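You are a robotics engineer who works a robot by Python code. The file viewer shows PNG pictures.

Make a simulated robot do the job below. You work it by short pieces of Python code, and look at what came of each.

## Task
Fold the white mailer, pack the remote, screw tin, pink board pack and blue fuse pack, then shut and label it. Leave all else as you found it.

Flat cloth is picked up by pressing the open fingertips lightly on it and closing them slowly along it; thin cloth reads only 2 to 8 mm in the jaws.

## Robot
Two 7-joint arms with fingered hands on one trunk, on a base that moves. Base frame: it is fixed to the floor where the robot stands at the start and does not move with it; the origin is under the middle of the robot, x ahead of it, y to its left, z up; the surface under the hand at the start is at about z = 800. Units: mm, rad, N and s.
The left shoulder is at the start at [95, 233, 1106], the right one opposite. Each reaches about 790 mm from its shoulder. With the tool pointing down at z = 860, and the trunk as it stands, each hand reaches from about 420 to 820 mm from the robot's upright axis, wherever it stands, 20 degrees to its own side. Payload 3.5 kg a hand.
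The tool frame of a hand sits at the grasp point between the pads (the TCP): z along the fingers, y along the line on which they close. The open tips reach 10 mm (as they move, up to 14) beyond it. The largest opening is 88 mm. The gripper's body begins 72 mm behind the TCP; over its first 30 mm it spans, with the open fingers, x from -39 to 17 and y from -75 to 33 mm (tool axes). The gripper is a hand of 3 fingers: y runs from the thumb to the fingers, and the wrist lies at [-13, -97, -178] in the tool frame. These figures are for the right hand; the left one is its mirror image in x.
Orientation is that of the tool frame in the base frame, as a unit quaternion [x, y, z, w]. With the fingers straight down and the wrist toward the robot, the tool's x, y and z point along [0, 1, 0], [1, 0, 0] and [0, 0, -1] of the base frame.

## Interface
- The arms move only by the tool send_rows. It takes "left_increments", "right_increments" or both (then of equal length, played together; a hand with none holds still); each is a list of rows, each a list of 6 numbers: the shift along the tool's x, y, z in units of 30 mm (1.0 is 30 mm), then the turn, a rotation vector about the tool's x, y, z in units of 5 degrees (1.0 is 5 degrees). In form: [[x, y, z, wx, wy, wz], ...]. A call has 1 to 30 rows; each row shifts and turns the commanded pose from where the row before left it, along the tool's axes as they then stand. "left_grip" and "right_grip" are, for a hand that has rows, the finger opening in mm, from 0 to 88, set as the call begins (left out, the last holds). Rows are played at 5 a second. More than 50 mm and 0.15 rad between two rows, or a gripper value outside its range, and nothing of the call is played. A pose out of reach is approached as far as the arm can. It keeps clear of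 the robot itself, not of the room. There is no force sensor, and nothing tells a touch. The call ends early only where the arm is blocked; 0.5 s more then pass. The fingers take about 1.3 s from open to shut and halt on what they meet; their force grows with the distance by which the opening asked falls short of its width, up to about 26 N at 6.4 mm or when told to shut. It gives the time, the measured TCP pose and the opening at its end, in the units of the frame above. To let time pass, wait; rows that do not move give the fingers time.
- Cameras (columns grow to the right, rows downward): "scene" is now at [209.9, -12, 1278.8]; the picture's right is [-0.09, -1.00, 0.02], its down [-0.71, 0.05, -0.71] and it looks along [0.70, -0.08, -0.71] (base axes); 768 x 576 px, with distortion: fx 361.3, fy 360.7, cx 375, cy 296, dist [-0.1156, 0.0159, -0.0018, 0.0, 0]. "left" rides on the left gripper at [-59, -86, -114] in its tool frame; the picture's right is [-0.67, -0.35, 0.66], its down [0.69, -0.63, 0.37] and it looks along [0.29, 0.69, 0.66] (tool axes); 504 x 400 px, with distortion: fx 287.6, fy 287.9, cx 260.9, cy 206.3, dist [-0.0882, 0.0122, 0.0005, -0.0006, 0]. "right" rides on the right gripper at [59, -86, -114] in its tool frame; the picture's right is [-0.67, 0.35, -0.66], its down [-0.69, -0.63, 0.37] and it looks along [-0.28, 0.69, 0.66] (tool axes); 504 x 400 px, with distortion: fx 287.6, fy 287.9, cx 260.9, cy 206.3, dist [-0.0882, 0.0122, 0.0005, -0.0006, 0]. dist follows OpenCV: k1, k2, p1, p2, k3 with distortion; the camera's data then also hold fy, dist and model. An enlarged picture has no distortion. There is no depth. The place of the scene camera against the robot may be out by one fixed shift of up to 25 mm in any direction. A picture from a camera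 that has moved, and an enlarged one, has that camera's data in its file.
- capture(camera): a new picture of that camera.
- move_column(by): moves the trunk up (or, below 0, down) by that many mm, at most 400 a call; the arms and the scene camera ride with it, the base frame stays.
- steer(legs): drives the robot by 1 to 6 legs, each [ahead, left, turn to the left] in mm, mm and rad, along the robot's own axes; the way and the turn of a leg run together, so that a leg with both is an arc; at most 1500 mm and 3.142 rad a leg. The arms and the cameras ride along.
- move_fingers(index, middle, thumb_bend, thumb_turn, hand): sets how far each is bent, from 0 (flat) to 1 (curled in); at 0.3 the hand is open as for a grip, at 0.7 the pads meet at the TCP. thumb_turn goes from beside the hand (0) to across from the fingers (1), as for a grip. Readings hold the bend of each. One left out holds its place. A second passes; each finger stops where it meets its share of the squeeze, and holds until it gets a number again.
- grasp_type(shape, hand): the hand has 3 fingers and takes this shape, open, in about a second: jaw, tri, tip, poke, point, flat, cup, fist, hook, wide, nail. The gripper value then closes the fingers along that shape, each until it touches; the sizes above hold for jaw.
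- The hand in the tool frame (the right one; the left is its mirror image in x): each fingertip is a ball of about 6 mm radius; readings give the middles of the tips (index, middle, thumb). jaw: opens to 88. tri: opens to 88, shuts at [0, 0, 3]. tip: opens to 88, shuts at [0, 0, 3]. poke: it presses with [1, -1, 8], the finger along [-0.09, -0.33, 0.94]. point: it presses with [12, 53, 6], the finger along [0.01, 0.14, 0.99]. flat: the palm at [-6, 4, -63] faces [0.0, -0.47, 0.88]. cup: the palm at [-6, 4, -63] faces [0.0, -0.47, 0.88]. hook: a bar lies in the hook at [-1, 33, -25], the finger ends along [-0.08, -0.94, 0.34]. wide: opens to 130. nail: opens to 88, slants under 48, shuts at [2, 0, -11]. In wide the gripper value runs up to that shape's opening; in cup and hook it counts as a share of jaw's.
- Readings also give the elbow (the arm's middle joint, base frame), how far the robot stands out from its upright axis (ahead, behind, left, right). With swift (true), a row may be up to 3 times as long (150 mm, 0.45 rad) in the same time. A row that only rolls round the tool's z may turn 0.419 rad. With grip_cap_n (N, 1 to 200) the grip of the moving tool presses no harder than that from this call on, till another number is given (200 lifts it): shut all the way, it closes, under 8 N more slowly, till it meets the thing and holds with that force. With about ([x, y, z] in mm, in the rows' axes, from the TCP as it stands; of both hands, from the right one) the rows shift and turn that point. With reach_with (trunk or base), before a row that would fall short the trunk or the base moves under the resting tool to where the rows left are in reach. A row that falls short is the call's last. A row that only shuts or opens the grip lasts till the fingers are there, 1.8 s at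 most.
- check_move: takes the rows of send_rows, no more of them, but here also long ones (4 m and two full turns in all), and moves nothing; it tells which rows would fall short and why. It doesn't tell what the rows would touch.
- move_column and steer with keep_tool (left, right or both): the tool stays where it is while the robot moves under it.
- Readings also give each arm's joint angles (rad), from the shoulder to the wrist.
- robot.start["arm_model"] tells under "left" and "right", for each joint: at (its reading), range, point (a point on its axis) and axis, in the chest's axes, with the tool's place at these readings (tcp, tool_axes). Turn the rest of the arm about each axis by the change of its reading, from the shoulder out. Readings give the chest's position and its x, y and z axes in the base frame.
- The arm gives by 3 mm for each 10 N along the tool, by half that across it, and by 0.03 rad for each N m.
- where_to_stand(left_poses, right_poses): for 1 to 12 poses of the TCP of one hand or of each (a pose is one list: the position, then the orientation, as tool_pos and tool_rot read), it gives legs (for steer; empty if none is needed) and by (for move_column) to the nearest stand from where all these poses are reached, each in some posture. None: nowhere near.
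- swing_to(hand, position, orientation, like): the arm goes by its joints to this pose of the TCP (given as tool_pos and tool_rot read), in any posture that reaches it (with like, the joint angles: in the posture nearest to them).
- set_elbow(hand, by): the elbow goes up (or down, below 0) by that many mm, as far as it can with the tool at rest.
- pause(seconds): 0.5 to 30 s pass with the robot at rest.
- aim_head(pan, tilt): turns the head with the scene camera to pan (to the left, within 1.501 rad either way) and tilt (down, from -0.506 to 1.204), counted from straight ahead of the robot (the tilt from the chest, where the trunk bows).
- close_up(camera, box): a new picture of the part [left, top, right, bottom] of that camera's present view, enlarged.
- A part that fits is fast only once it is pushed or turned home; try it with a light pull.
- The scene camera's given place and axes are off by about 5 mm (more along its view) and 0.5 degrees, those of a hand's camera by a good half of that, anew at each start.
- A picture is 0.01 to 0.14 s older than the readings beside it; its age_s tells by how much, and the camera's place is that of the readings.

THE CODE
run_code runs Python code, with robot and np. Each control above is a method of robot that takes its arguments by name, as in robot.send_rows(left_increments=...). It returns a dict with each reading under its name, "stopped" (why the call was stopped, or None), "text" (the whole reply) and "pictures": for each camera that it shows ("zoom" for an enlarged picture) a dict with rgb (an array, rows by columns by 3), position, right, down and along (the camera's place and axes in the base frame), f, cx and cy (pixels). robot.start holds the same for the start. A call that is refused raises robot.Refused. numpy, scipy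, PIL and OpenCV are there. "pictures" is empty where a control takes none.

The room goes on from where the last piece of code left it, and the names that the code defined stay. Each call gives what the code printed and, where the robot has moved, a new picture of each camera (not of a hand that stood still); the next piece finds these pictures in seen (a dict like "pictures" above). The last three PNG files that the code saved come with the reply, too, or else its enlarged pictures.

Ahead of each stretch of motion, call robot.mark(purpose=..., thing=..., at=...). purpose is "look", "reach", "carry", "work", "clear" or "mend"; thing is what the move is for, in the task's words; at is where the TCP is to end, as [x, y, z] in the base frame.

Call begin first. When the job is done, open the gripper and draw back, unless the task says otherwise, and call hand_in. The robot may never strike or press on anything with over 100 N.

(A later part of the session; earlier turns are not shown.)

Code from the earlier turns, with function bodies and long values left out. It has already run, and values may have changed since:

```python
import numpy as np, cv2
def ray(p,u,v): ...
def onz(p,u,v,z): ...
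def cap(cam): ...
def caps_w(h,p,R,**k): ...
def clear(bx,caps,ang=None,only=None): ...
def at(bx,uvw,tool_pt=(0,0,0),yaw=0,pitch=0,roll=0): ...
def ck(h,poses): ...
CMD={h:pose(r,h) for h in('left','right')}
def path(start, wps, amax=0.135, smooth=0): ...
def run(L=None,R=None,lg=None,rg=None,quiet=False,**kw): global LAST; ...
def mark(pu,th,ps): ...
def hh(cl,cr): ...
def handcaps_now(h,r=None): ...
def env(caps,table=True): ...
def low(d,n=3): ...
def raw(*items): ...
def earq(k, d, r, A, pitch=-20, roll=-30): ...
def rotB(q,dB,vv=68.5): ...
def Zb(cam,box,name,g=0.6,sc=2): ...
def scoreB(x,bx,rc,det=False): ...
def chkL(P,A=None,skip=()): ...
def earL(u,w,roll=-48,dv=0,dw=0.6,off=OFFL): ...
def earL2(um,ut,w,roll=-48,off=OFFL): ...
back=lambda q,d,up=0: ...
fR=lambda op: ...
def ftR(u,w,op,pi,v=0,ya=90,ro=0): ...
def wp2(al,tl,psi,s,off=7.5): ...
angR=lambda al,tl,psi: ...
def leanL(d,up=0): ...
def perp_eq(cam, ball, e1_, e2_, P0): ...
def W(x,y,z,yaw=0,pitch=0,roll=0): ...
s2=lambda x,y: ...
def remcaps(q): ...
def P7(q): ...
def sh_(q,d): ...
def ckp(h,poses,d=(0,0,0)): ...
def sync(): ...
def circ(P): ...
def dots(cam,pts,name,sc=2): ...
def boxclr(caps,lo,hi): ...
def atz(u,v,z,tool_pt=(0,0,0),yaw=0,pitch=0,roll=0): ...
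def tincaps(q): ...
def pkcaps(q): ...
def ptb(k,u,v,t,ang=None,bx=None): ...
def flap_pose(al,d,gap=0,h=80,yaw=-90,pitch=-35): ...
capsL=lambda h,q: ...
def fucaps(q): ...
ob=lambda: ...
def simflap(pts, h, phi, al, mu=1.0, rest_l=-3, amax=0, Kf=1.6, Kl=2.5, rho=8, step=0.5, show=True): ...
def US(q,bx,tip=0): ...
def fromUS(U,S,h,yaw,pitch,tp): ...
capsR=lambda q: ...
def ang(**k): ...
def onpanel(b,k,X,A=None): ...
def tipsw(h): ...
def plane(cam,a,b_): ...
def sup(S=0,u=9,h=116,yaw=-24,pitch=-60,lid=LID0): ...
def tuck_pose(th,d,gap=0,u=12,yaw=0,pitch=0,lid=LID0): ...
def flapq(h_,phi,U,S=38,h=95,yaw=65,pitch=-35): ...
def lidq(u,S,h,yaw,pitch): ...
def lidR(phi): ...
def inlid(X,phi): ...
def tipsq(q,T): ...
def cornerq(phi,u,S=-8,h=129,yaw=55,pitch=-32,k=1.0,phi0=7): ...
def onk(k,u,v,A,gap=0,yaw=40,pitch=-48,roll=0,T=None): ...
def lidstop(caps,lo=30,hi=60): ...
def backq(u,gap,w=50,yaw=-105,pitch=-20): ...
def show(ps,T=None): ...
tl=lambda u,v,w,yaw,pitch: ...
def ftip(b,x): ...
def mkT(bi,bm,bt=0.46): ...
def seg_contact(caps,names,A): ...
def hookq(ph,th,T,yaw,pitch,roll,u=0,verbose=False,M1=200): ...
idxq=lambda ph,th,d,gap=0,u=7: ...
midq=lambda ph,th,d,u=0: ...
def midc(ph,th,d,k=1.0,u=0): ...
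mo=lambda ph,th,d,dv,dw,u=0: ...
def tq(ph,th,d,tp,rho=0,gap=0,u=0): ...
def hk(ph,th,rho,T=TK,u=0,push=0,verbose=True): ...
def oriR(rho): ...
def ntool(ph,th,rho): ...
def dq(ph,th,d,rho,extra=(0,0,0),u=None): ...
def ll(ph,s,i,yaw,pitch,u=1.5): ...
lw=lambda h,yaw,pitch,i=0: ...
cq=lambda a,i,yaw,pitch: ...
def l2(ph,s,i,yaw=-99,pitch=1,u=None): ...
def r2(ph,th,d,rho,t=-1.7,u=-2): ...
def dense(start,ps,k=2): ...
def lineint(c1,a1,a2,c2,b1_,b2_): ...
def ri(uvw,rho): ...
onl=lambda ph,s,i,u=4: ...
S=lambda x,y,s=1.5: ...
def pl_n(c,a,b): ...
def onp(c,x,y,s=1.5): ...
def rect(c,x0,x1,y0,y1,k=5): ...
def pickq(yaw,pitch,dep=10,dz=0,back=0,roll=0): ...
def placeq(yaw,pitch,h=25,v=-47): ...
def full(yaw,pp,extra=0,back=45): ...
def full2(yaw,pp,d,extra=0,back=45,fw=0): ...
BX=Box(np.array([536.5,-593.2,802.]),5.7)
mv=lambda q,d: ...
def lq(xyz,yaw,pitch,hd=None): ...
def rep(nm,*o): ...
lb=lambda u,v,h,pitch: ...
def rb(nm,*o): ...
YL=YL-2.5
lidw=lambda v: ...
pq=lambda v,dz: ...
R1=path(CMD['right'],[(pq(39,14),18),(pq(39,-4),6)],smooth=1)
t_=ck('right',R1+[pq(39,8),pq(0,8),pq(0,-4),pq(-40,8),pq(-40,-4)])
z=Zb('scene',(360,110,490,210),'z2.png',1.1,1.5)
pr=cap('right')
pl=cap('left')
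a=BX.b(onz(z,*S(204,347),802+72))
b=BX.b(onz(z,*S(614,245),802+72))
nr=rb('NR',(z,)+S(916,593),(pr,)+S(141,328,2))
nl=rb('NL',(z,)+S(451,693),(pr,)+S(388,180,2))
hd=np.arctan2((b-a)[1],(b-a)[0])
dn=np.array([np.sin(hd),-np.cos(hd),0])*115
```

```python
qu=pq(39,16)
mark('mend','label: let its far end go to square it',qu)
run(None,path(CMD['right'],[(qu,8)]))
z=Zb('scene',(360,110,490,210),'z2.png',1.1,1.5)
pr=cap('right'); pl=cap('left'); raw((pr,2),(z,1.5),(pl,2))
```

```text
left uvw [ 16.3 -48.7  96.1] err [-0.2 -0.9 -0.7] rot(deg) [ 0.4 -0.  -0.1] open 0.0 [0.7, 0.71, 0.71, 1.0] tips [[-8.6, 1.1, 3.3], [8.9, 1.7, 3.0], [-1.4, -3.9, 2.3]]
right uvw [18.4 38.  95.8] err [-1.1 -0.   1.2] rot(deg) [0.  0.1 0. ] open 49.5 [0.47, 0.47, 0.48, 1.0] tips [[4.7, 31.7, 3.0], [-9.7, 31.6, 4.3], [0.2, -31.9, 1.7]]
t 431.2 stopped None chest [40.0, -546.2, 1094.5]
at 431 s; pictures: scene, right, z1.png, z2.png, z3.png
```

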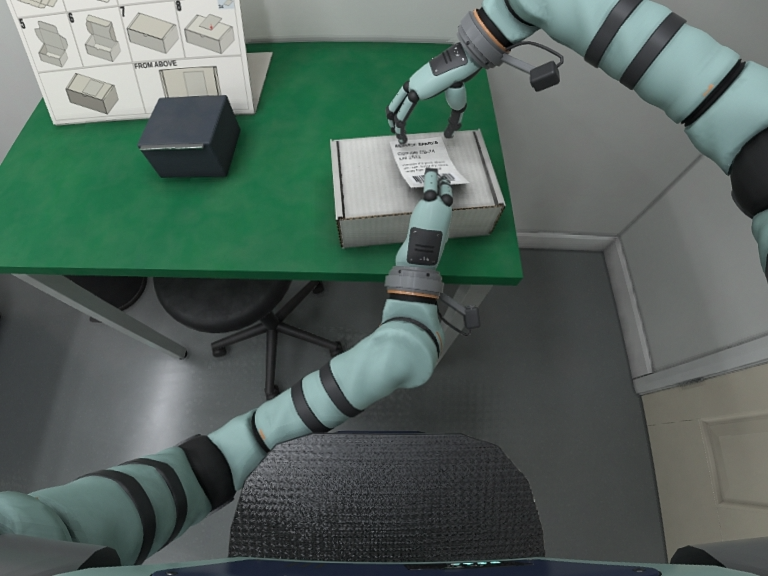

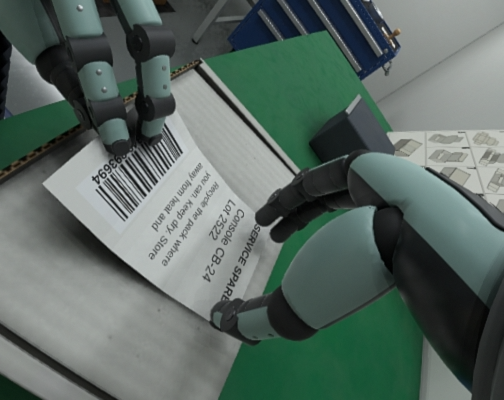

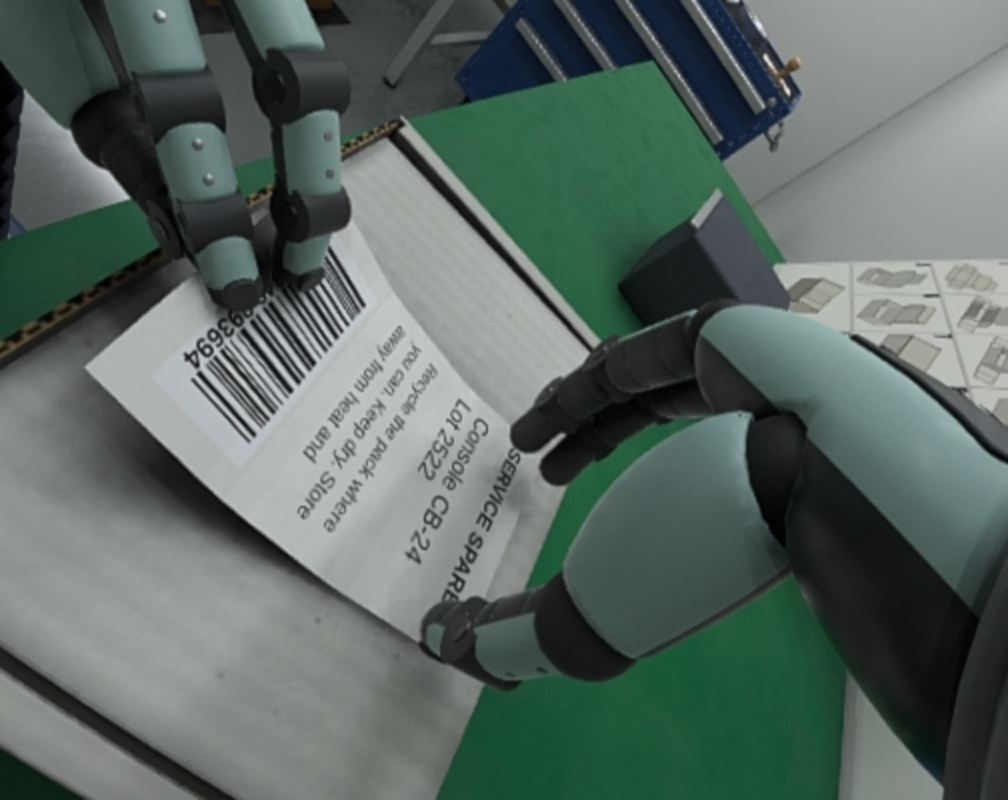

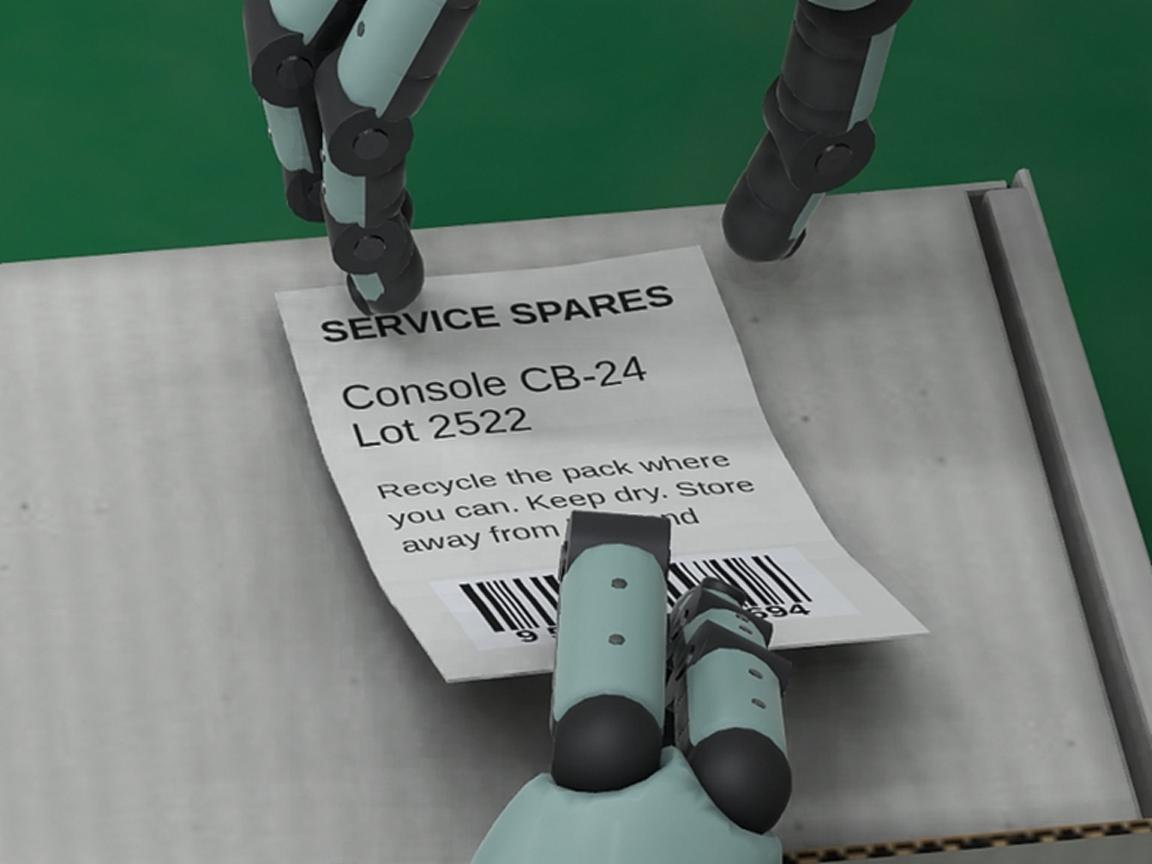

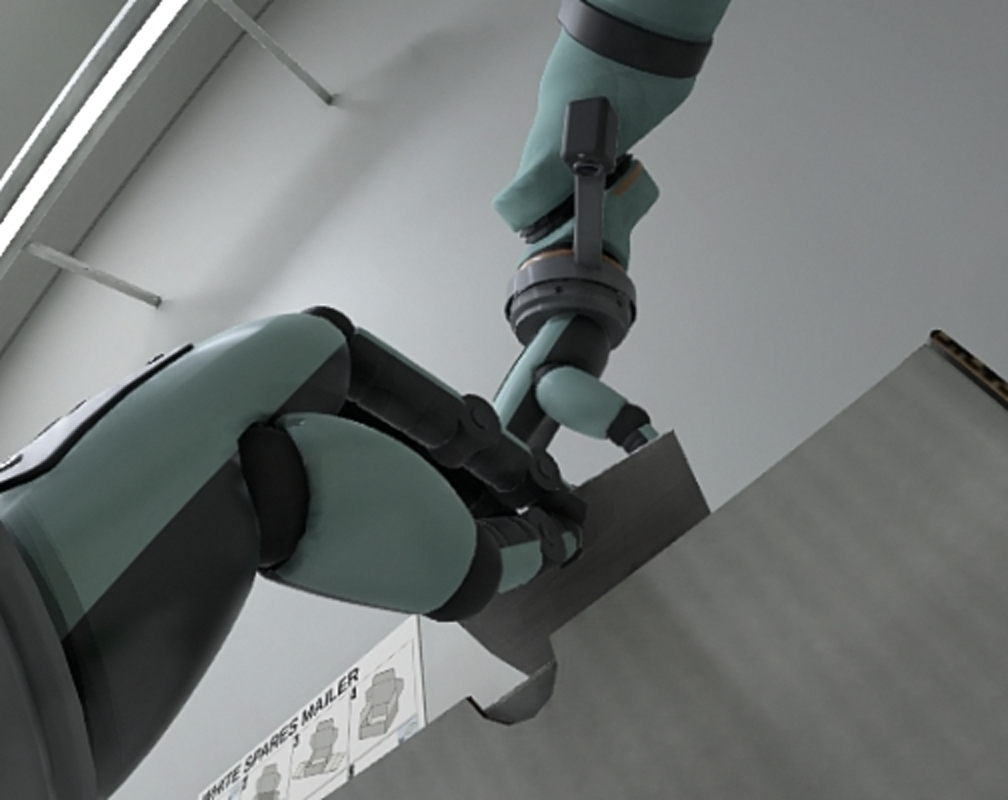

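```python
a=BX.b(onz(z,*S(274,293),802+73)); b=BX.b(onz(z,*S(699,246),802+72)); print('FL',a,'FR',b,'centre',(a+b)/2,'heading',np.degrees(np.arctan2((b-a)[1],(b-a)[0])))
nr=rb('NR',(z,)+S(930,632),(pr,)+S(85,368,2)); nl=rb('NL',(z,)+S(446,682),(pr,)+S(353,220,2))
print('near heading',np.degrees(np.arctan2((nr-nl)[1],(nr-nl)[0])),(nr+nl)/2)
print('BR corner',BX.b(onz(z,*S(1022,171),802+72)),'back edge',BX.b(onz(z,*S(550,219),802+72)))
zr=Zb('right',(120,160,300,340),'z1.png',0.9,2)
zs=Zb('scene',(385,128,455,178),'z2.png',1.4,1.5)
```

```text
FL [-26.5  56.5  73. ] FR [48.9 60.3 72. ] centre [11.2 58.4 72.5] heading 2.9099866638337137
NR [ 60.3 -49.8  98. ] [0.5, 0.5]
NL [-15.5 -45.6  95.6] [3.0, 3.0]
near heading -3.1795989923112664 [ 22.4 -47.7  96.8]
BR corner [109.1  71.7  72. ] back edge [24.  69.5 72. ]
at 431 s; pictures: z1.png, z2.png
```

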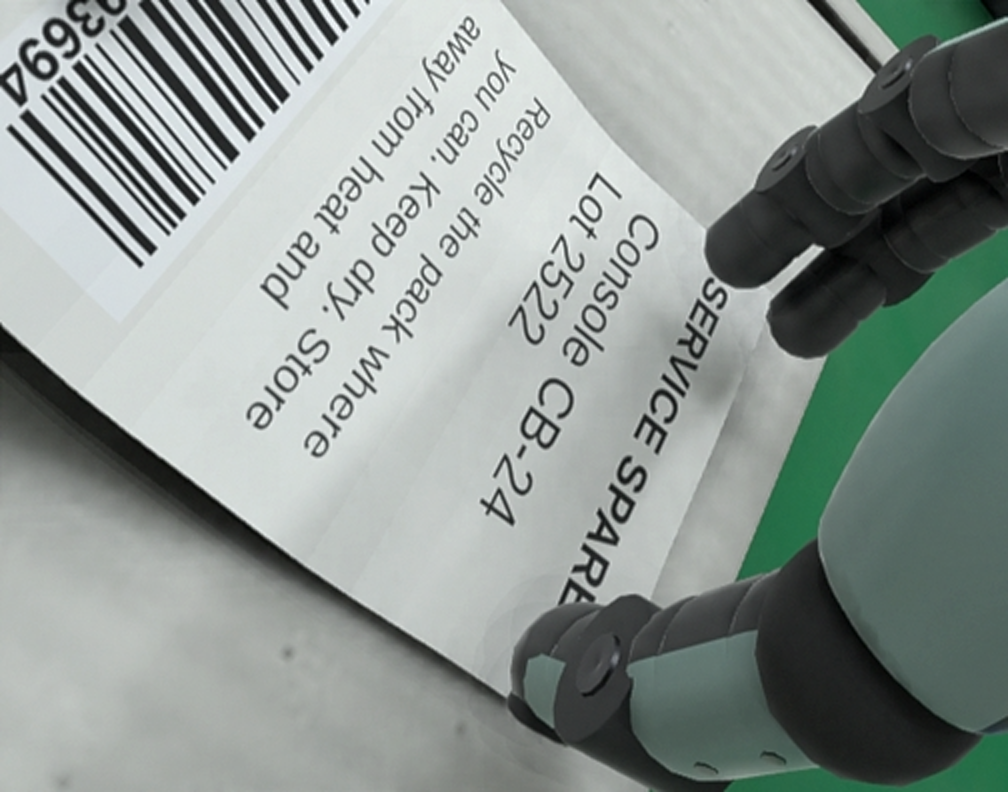

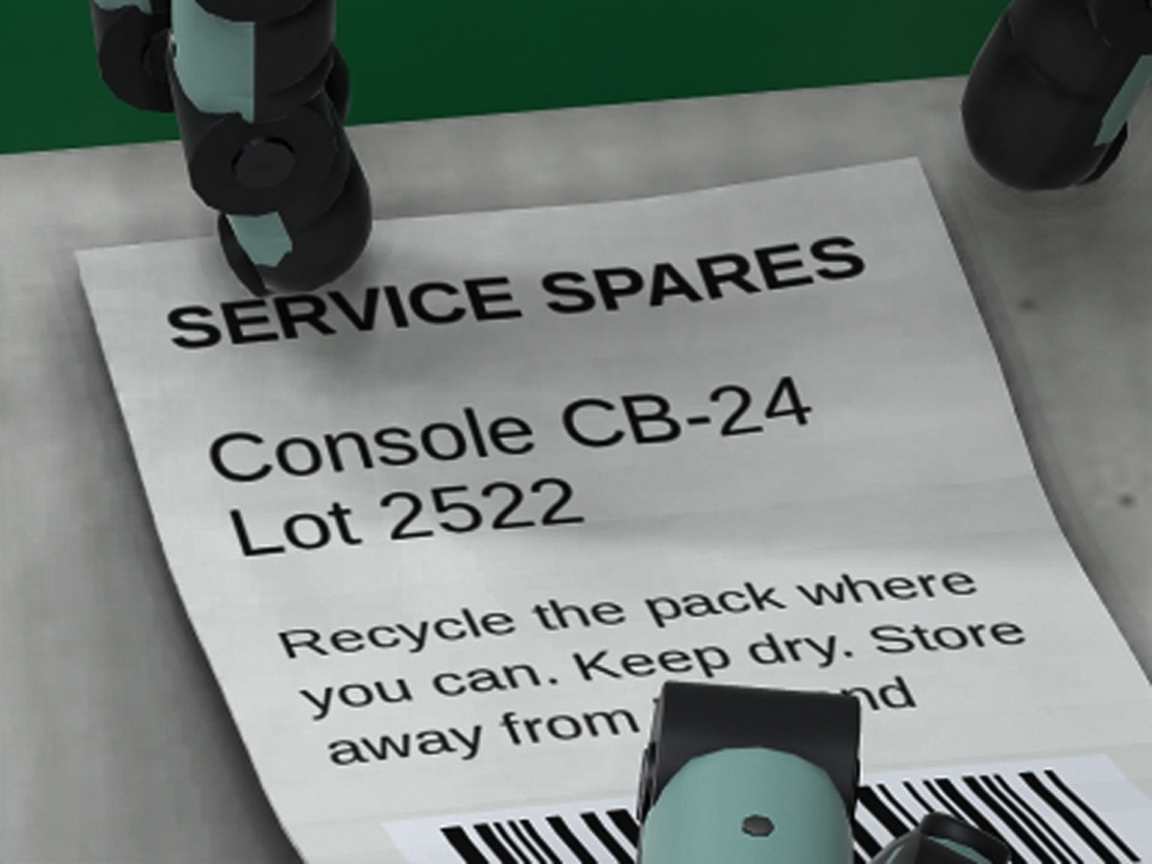

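```python
YL=YL-4.5; UL=15.8
qc=lb(UL,-45,25,-75)
Ls=path(CMD['left'],[(lb((UL+17.2)/2,-44,28,-77),2),(qc,2)],amax=0.03)
t_=ck('left',Ls+path(qc,[(lb(10,-72,29,-75),10),(lb(-20,-105,45,-72),22)])); print(t_,len(Ls)); assert 'every row' in t_
mark('mend','label: turn it square',qc)
run(Ls,[CMD['right']],rg=0)
z=Zb('scene',(360,110,490,210),'z2.png',1.1,1.5)
pr=cap('right'); pl=cap('left'); raw((pr,2),(z,1.5))
```

```text
every row is in reach 5
left uvw [ 12.4 -48.9  96.2] err [-2.5 -1.1 -0.6] rot(deg) [ 0.2  0.2 -0. ] open 0.0 [0.71, 0.71, 0.71, 1.0] tips [[-9.2, 0.4, 2.7], [9.0, 2.6, 3.4], [-2.3, -4.3, 1.8]]
right uvw [18.6 37.9 95.7] err [-0.9 -0.1  1.1] rot(deg) [-0.1  0.1  0. ] open 20.2 [0.62, 0.63, 0.59, 1.0] tips [[5.5, 14.5, 3.1], [-8.6, 14.0, 2.2], [-0.3, -16.9, 3.1]]
t 432.6 stopped None chest [39.9, -546.1, 1094.5]
at 433 s; pictures: scene, right, left, z1.png, z2.png
```

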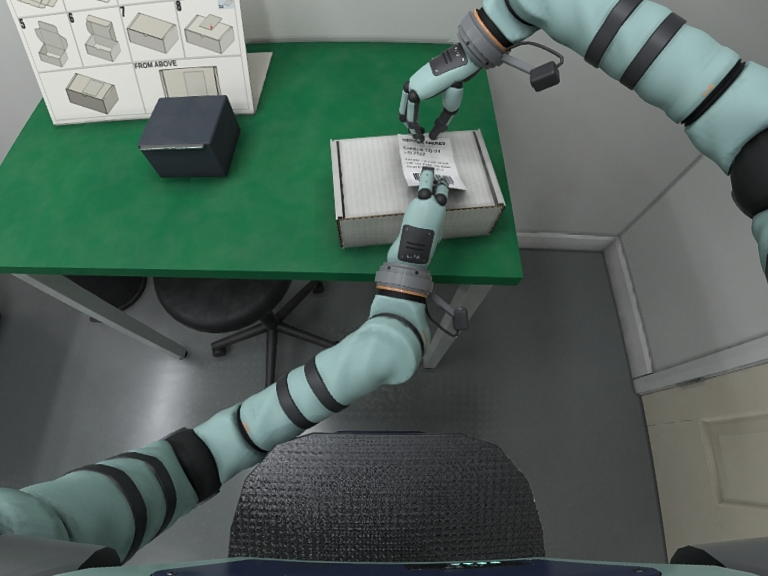

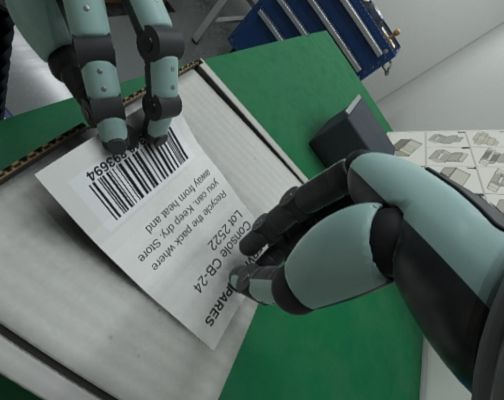

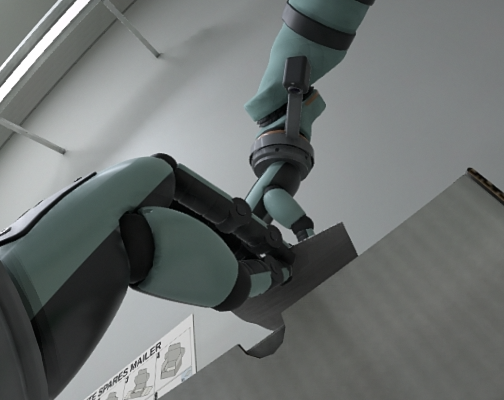

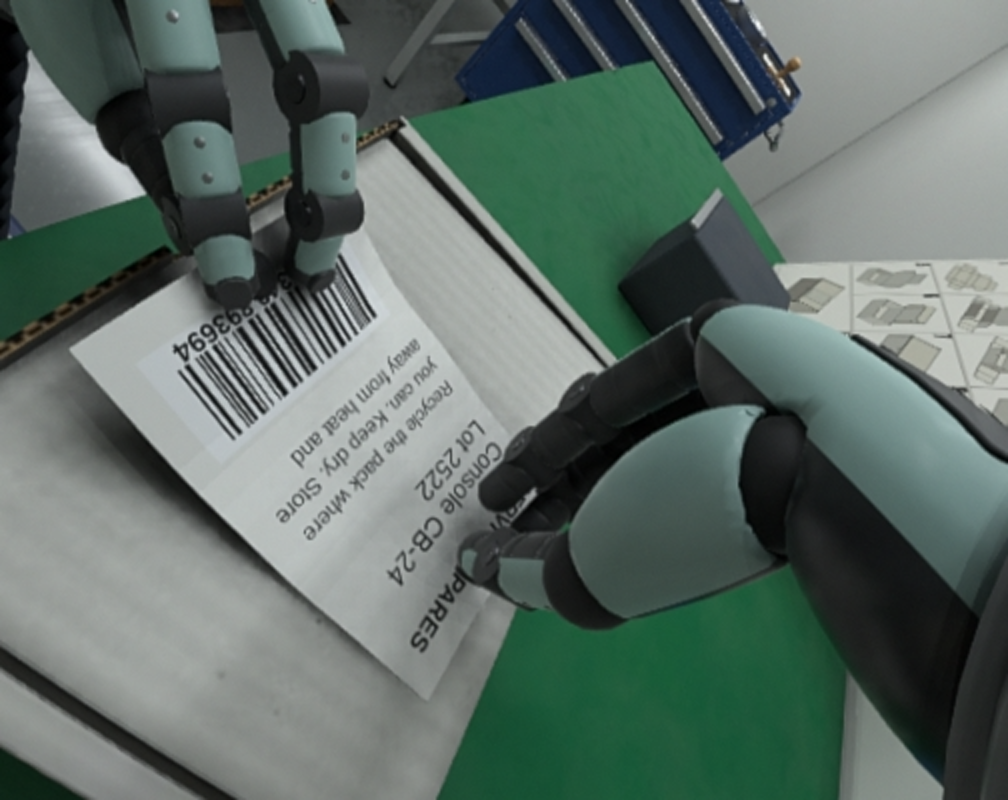

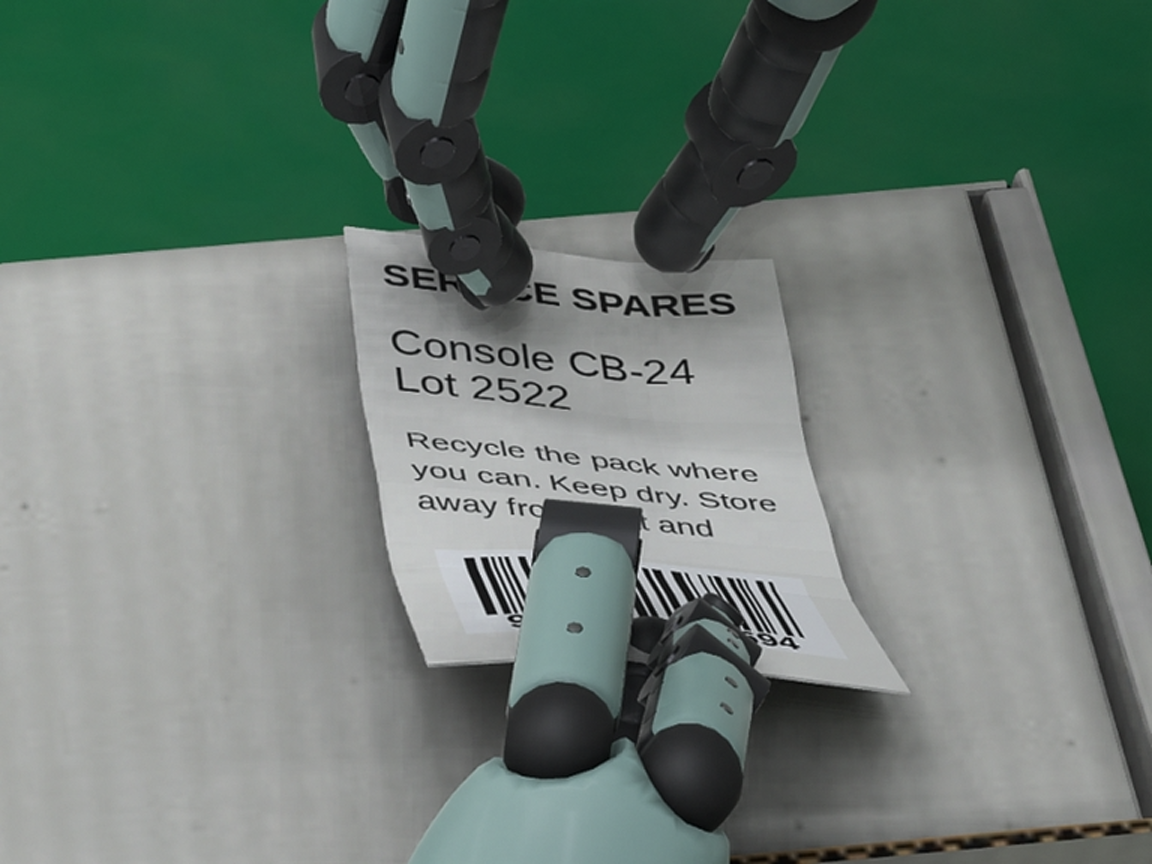

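```python
z=Zb('scene',(360,110,490,210),'z2.png',1.1,1.5)
pr=cap('right'); pl=cap('left'); raw((pr,2),(z,1.5),(pl,2))
```

```text
at 433 s; pictures: z1.png, z2.png, z3.png
```

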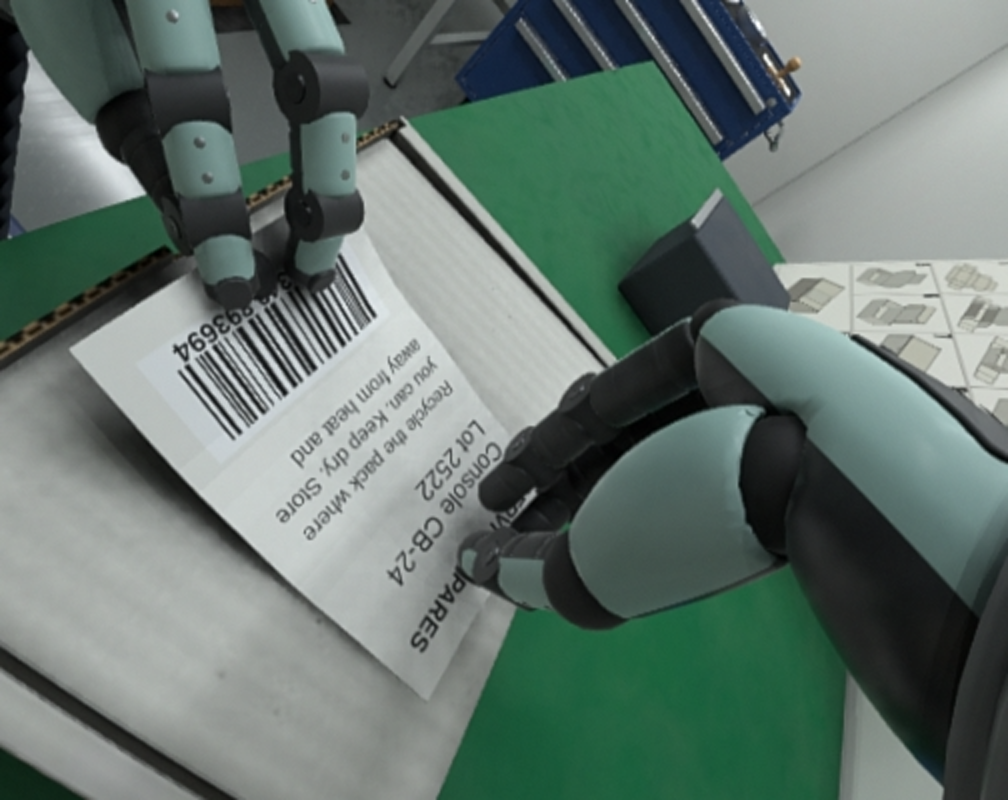

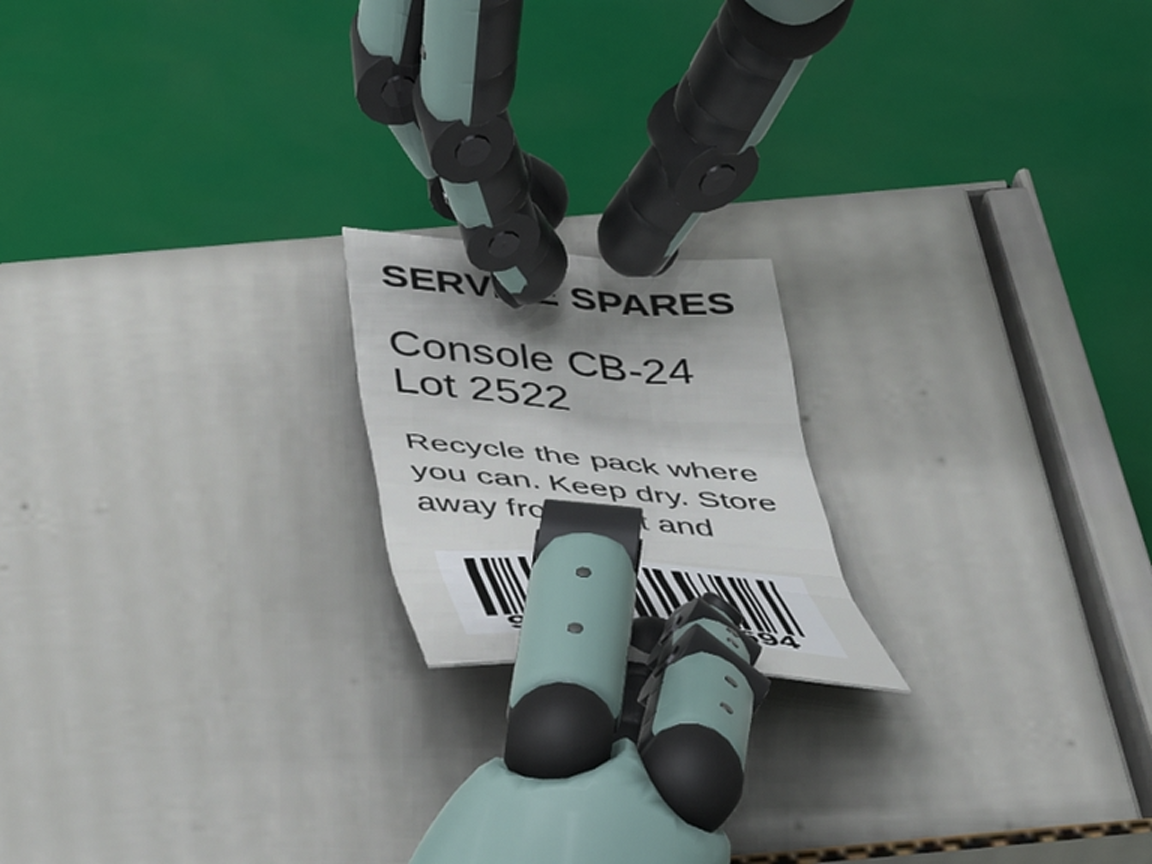

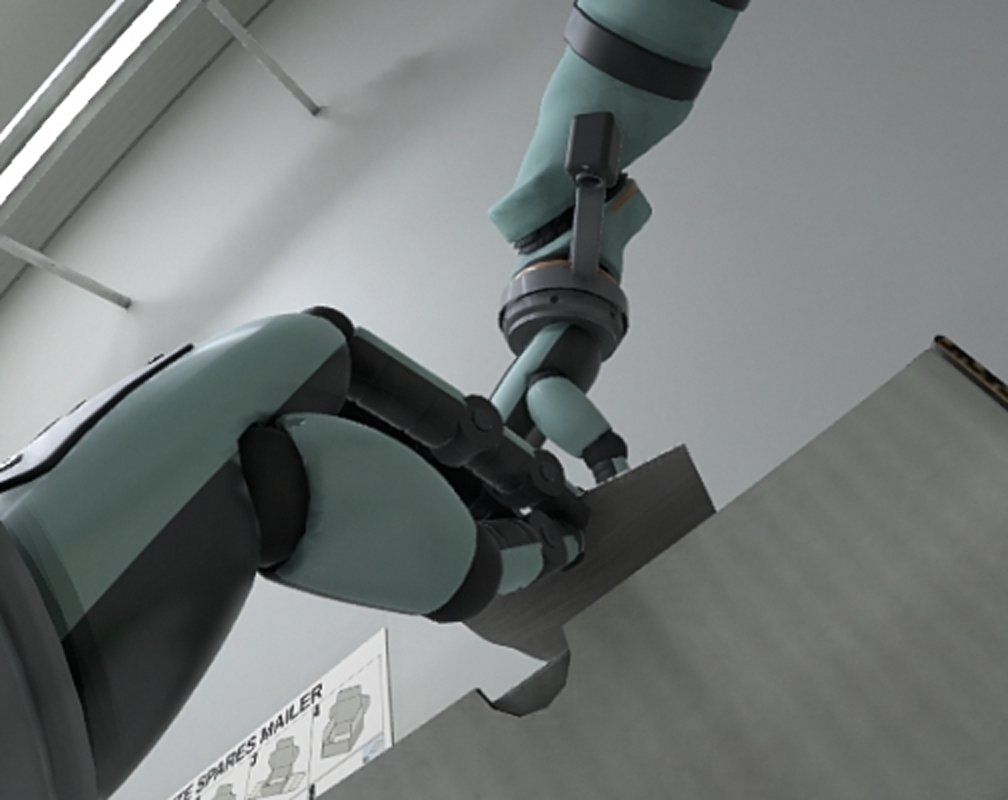

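```python
fr=rb('FR',(z,)+S(771,260),(pr,)+S(428,699,2)); nr=rb('NR',(z,)+S(910,692),(pr,)+S(68,349,2)); nr3=rb('NR3',(z,)+S(910,692),(pr,)+S(68,349,2),(pl,)+S(685,443,2))
def on_ray_at(c,px,P,L):
    o,d=ray(c,*S(*px)); b=d@(o-BX.w(P)); cc=np.linalg.norm(o-BX.w(P))**2-L*L; r=np.sqrt(max(b*b-cc,0)); return [np.round(BX.b(o+d*(-b+s*r)),1) for s in (-1,1)]
for w in (72,76,80,84,88): print(w,'FL',np.round(BX.b(onz(z,*S(342,228),802+w)),1),round(np.linalg.norm(BX.b(onz(z,*S(342,228),802+w))-fr),1))
for w in (92,96,100,104): print(w,'NL',np.round(BX.b(onz(z,*S(428,666),802+w)),1),round(np.linalg.norm(BX.b(onz(z,*S(428,666),802+w))-nr),1))
# left edge seen by the right camera: intersect with the scene's left edge
def edge_pt(c1,p1,c2,a,b):
    n=np.cross(ray(c2,*a)[1],ray(c2,*b)[1]); o,d=ray(c1,*p1); return BX.b(o+d*((c2['position']-o)@n)/(d@n))
for px in ((428,666),(396,580),(372,460)): print(px,np.round(edge_pt(z,S(*px),pr,S(368,235,2),S(432,335,2)),1))
for px in ((372,460),(360,400),(342,228)): print(px,np.round(edge_pt(z,S(*px),pr,S(432,335,2),S(507,432,2)),1))
print(BX.b(tipsw('left')))
```

```text
FR [60.3 53.8 73.3] [0.4, 0.4]
NR [ 57.3 -55.9  91.9] [0.5, 0.5]
NR3 [ 57.3 -55.3  89.5] [1.4, 1.6, 1.5]
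72 FL [-12.7  71.3  72. ] 75.1
76 FL [-13.5  67.   76. ] 75.0
80 FL [-14.3  62.6  80. ] 75.5
84 FL [-15.1  58.2  84. ] 76.3
88 FL [-16.   53.9  88. ] 77.7
92 NL [-15.8 -42.6  92. ] 74.3
96 NL [-16.6 -46.   96. ] 74.7
100 NL [-17.4 -49.3 100. ] 75.4
104 NL [-18.2 -52.6 104. ] 76.6
(428, 666) [-17.4 -49.3 100. ]
(396, 580) [-18.4 -25.7  92.4]
(372, 460) [-17.2   6.5  84.3]
(372, 460) [-17.5   5.1  85.8]
(360, 400) [-17.2  20.2  83.5]
(342, 228) [-14.2  63.2  79.4]
[[ 22.  -49.2  95.9]
 [  5.1 -42.3  97.9]
 [ 14.8 -49.   91.6]]
at 433 s; pictures: none, as the robot has not moved
```

```python
pq=lambda u,v,dz: at(BX,(u,v,lidw(v)+5.5+dz),(-1,0,3.0),90,0)
R1=path(CMD['right'],[(pq(22,38,5),7),(pq(22,38,-2),4)])
mark('work','label: press it on',R1[-1])
run(None,R1)
z=Zb('scene',(360,110,490,210),'z2.png',1.1,1.5); print(BX.b(tipsw('right')))
```

```text
left uvw [ 12.3 -48.9  96.2] err [-2.6 -1.1 -0.6] rot(deg) [ 0.2  0.1 -0.1] open 0.0 [0.71, 0.71, 0.71, 1.0] tips [[-9.2, 0.4, 2.7], [8.6, 2.2, 2.8], [-2.5, -5.3, 1.9]]
right uvw [20.6 36.5 79.1] err [-1.4 -0.5  2.7] rot(deg) [0.  0.1 0. ] open 0.0 [0.72, 0.72, 0.74, 1.0] tips [[4.9, -2.8, 2.1], [-8.5, -1.1, 1.7], [-1.6, 0.6, 0.0]]
t 434.5 stopped None chest [40.0, -546.0, 1094.7]
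[[23.4 31.6 77. ]
 [21.7 45.  77.4]
 [20.  38.1 79.1]]
at 434 s; pictures: scene, right, z2.png
```

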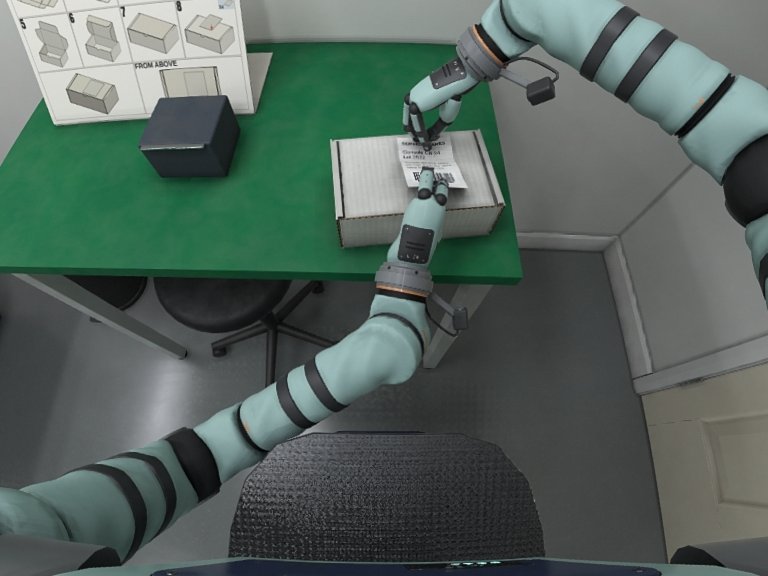

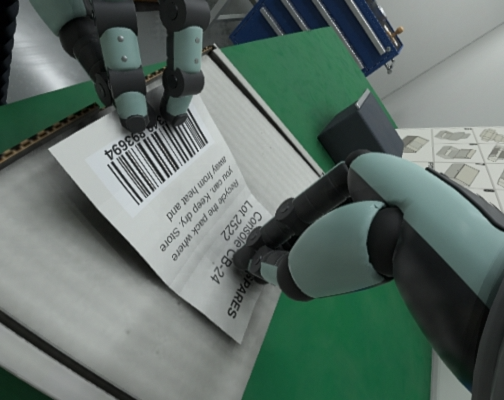

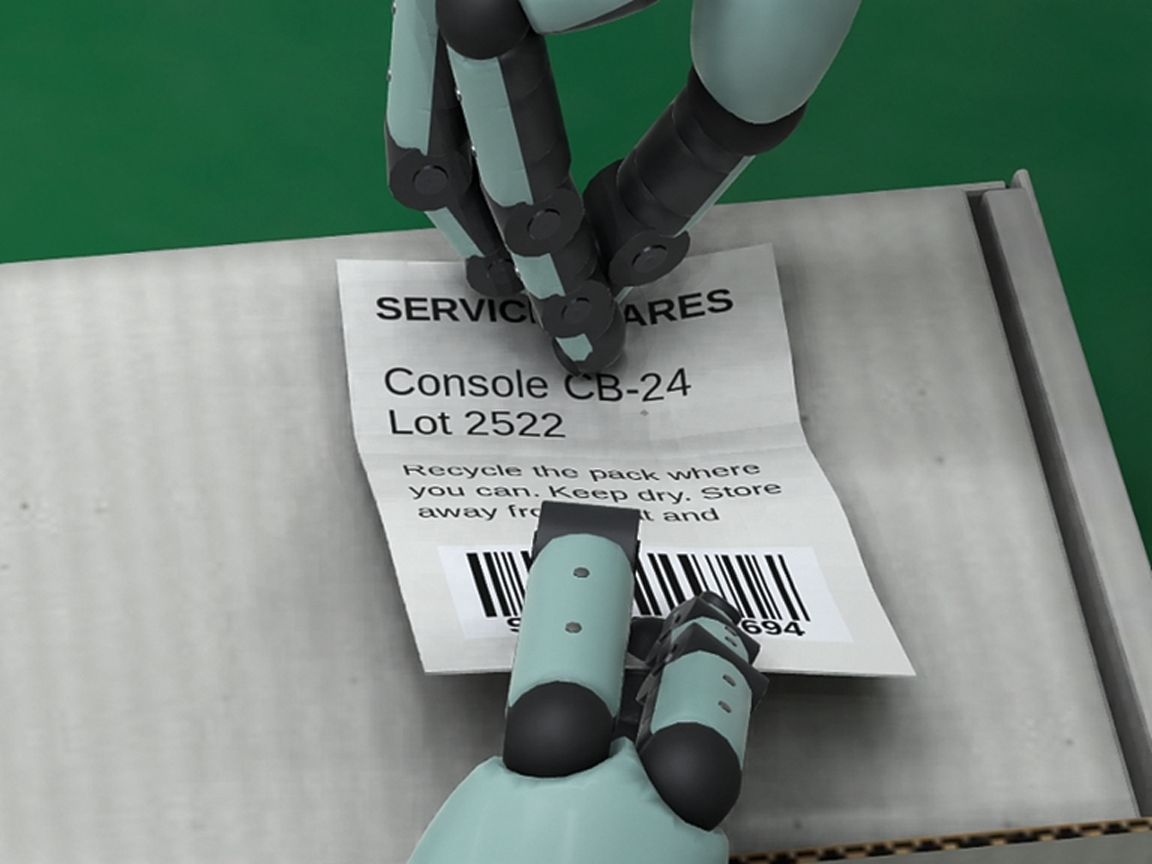

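```python
qrest=W(455,-340,960,-12,-50)
La=[lb(UL,-45,27,-75),lb(UL,-45.5,29.5,-75),lb(UL-0.5,-48,30.5,-75)]
Lb=path(La[-1],[(lb(9,-76,31,-75),12),(lb(-30,-100,52,-70),28),(qrest,45)],smooth=2)
t_=ck('left',La+Lb); print(t_,len(Lb)); assert 'every row' in t_
print([low(clear(BX,caps_w('left',*q,opening=14)),1)[0][1] for q in La+Lb],[low(env(caps_w('left',*q,opening=14)),1)[0][1] for q in La+Lb])
mark('clear','label',qrest)
run(La+Lb,None,lg=14)
z=Zb('scene',(360,115,490,230),'z2.png',1.1,1.5)
pr=cap('right'); raw((pr,2),(z,1.5)); print(BX.b(tipsw('right')))
```

```text
left hand would fall short: row 11, 12, 13 (row 11: joint 4, 7 at its end (1 is at the shoulder); short by 32.0 mm and 0.052 rad; the last pose is in reach with the trunk moved by 50.0 mm; with reach_with the robot looks for a pla 10
Traceback (most recent call last):
  File "code465", line 4, in <module>
    t_=ck('left',La+Lb); print(t_,len(Lb)); assert 'every row' in t_
                                                   ^^^^^^^^^^^^^^^^^
AssertionError
at 434 s; pictures: scene
```

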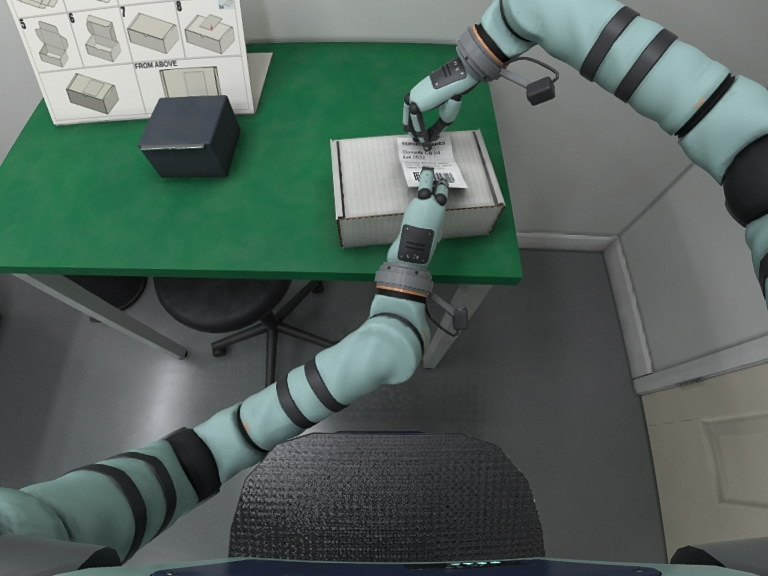

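```python
qrest=W(485,-385,915,-15,-68)
Lb=path(La[-1],[(lb(9,-76,31,-75),12),(lb(-35,-96,42,-73),28),(lb(-120,-72,44,-70),42),(qrest,42)],smooth=2)
t_=ck('left',La+Lb); print(t_,len(Lb)); assert 'every row' in t_
c1=[low(clear(BX,caps_w('left',*q,opening=14)),1)[0][1] for q in La+Lb]; c2=[low(env(caps_w('left',*q,opening=14)),1)[0][1] for q in La+Lb]; print(c1,c2)
assert min(c1[3:])>2 and min(c2)>10
mark('clear','label',qrest)
run(La+Lb,None,lg=14)
z=Zb('scene',(360,115,490,230),'z2.png',1.1,1.5)
pr=cap('right'); raw((pr,2),(z,1.5)); print(BX.b(tipsw('right')))
```

```text
every row is in reach 9
[0.1, 2.6, 3.6, 8.7, 13.4, 20.8, 27.2, 28.9, 25.3, 35.8, 66.7, 100.8] [56.4, 58.1, 60.8, 71.2, 75.9, 79.1, 83.2, 86.6, 88.4, 88.8, 88.4, 87.6]
left uvw [-212.   -30.5  112.3] err [ 0.3  0.1 -0.7] rot(deg) [ 0.1 -0.3 -0.2] open 15.9 [0.64, 0.64, 0.63, 1.0] tips [[-4.8, 12.7, 3.1], [9.8, 13.1, 3.2], [-0.8, -15.8, 3.2]]
right uvw [22.2 37.3 77.3] err [0.2 0.3 0.9] rot(deg) [0. 0. 0.] open 0.0 [0.72, 0.72, 0.74, 1.0] tips [[4.9, -2.8, 2.1], [-9.0, -0.4, 2.0], [-1.6, 0.6, 0.0]]
t 437.5 stopped None chest [39.3, -547.1, 1093.6]
[[25.  32.4 75.2]
 [22.6 46.3 75.3]
 [21.6 38.9 77.3]]
at 439 s; pictures: scene, left, z1.png, z2.png
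```

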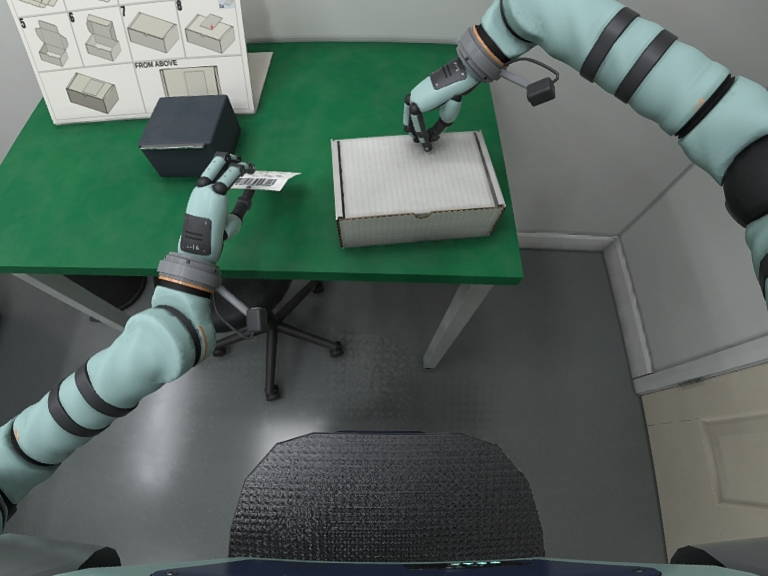

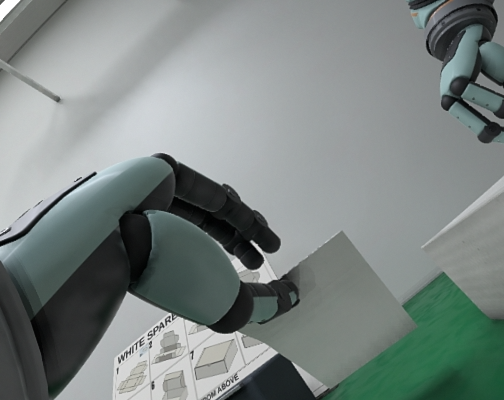

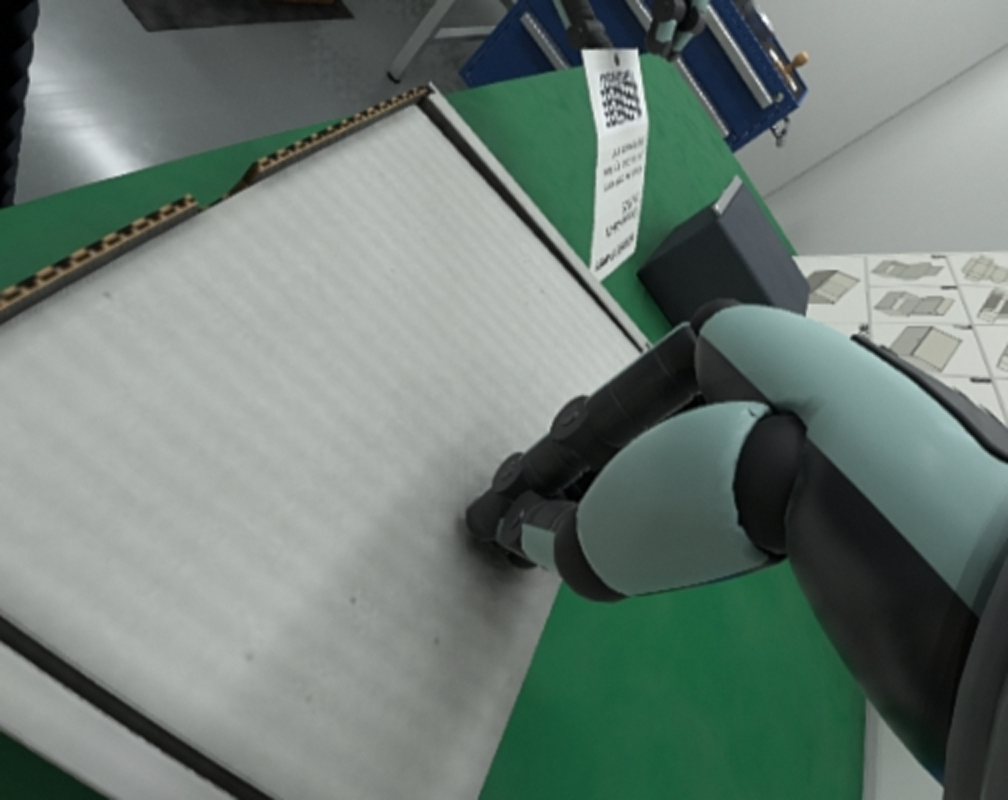

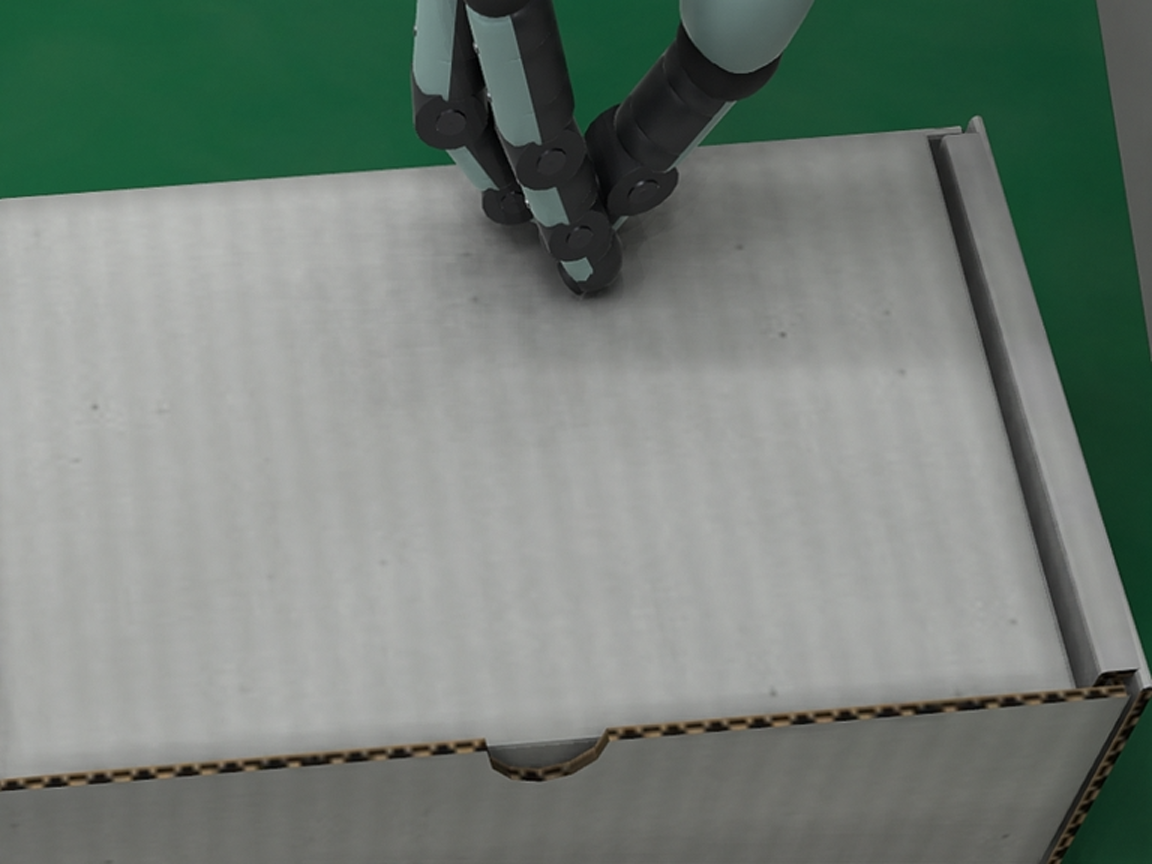

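```python
za=Zb('right',(275,0,355,70),'z1.png',0.9,2)
zb=Zb('left',(235,250,325,335),'z2.png',0.7,2)
zc=Zb('scene',(215,145,305,215),'z3.png',1.1,1.5)
```

```text
at 439 s; pictures: z1.png, z2.png, z3.png
```

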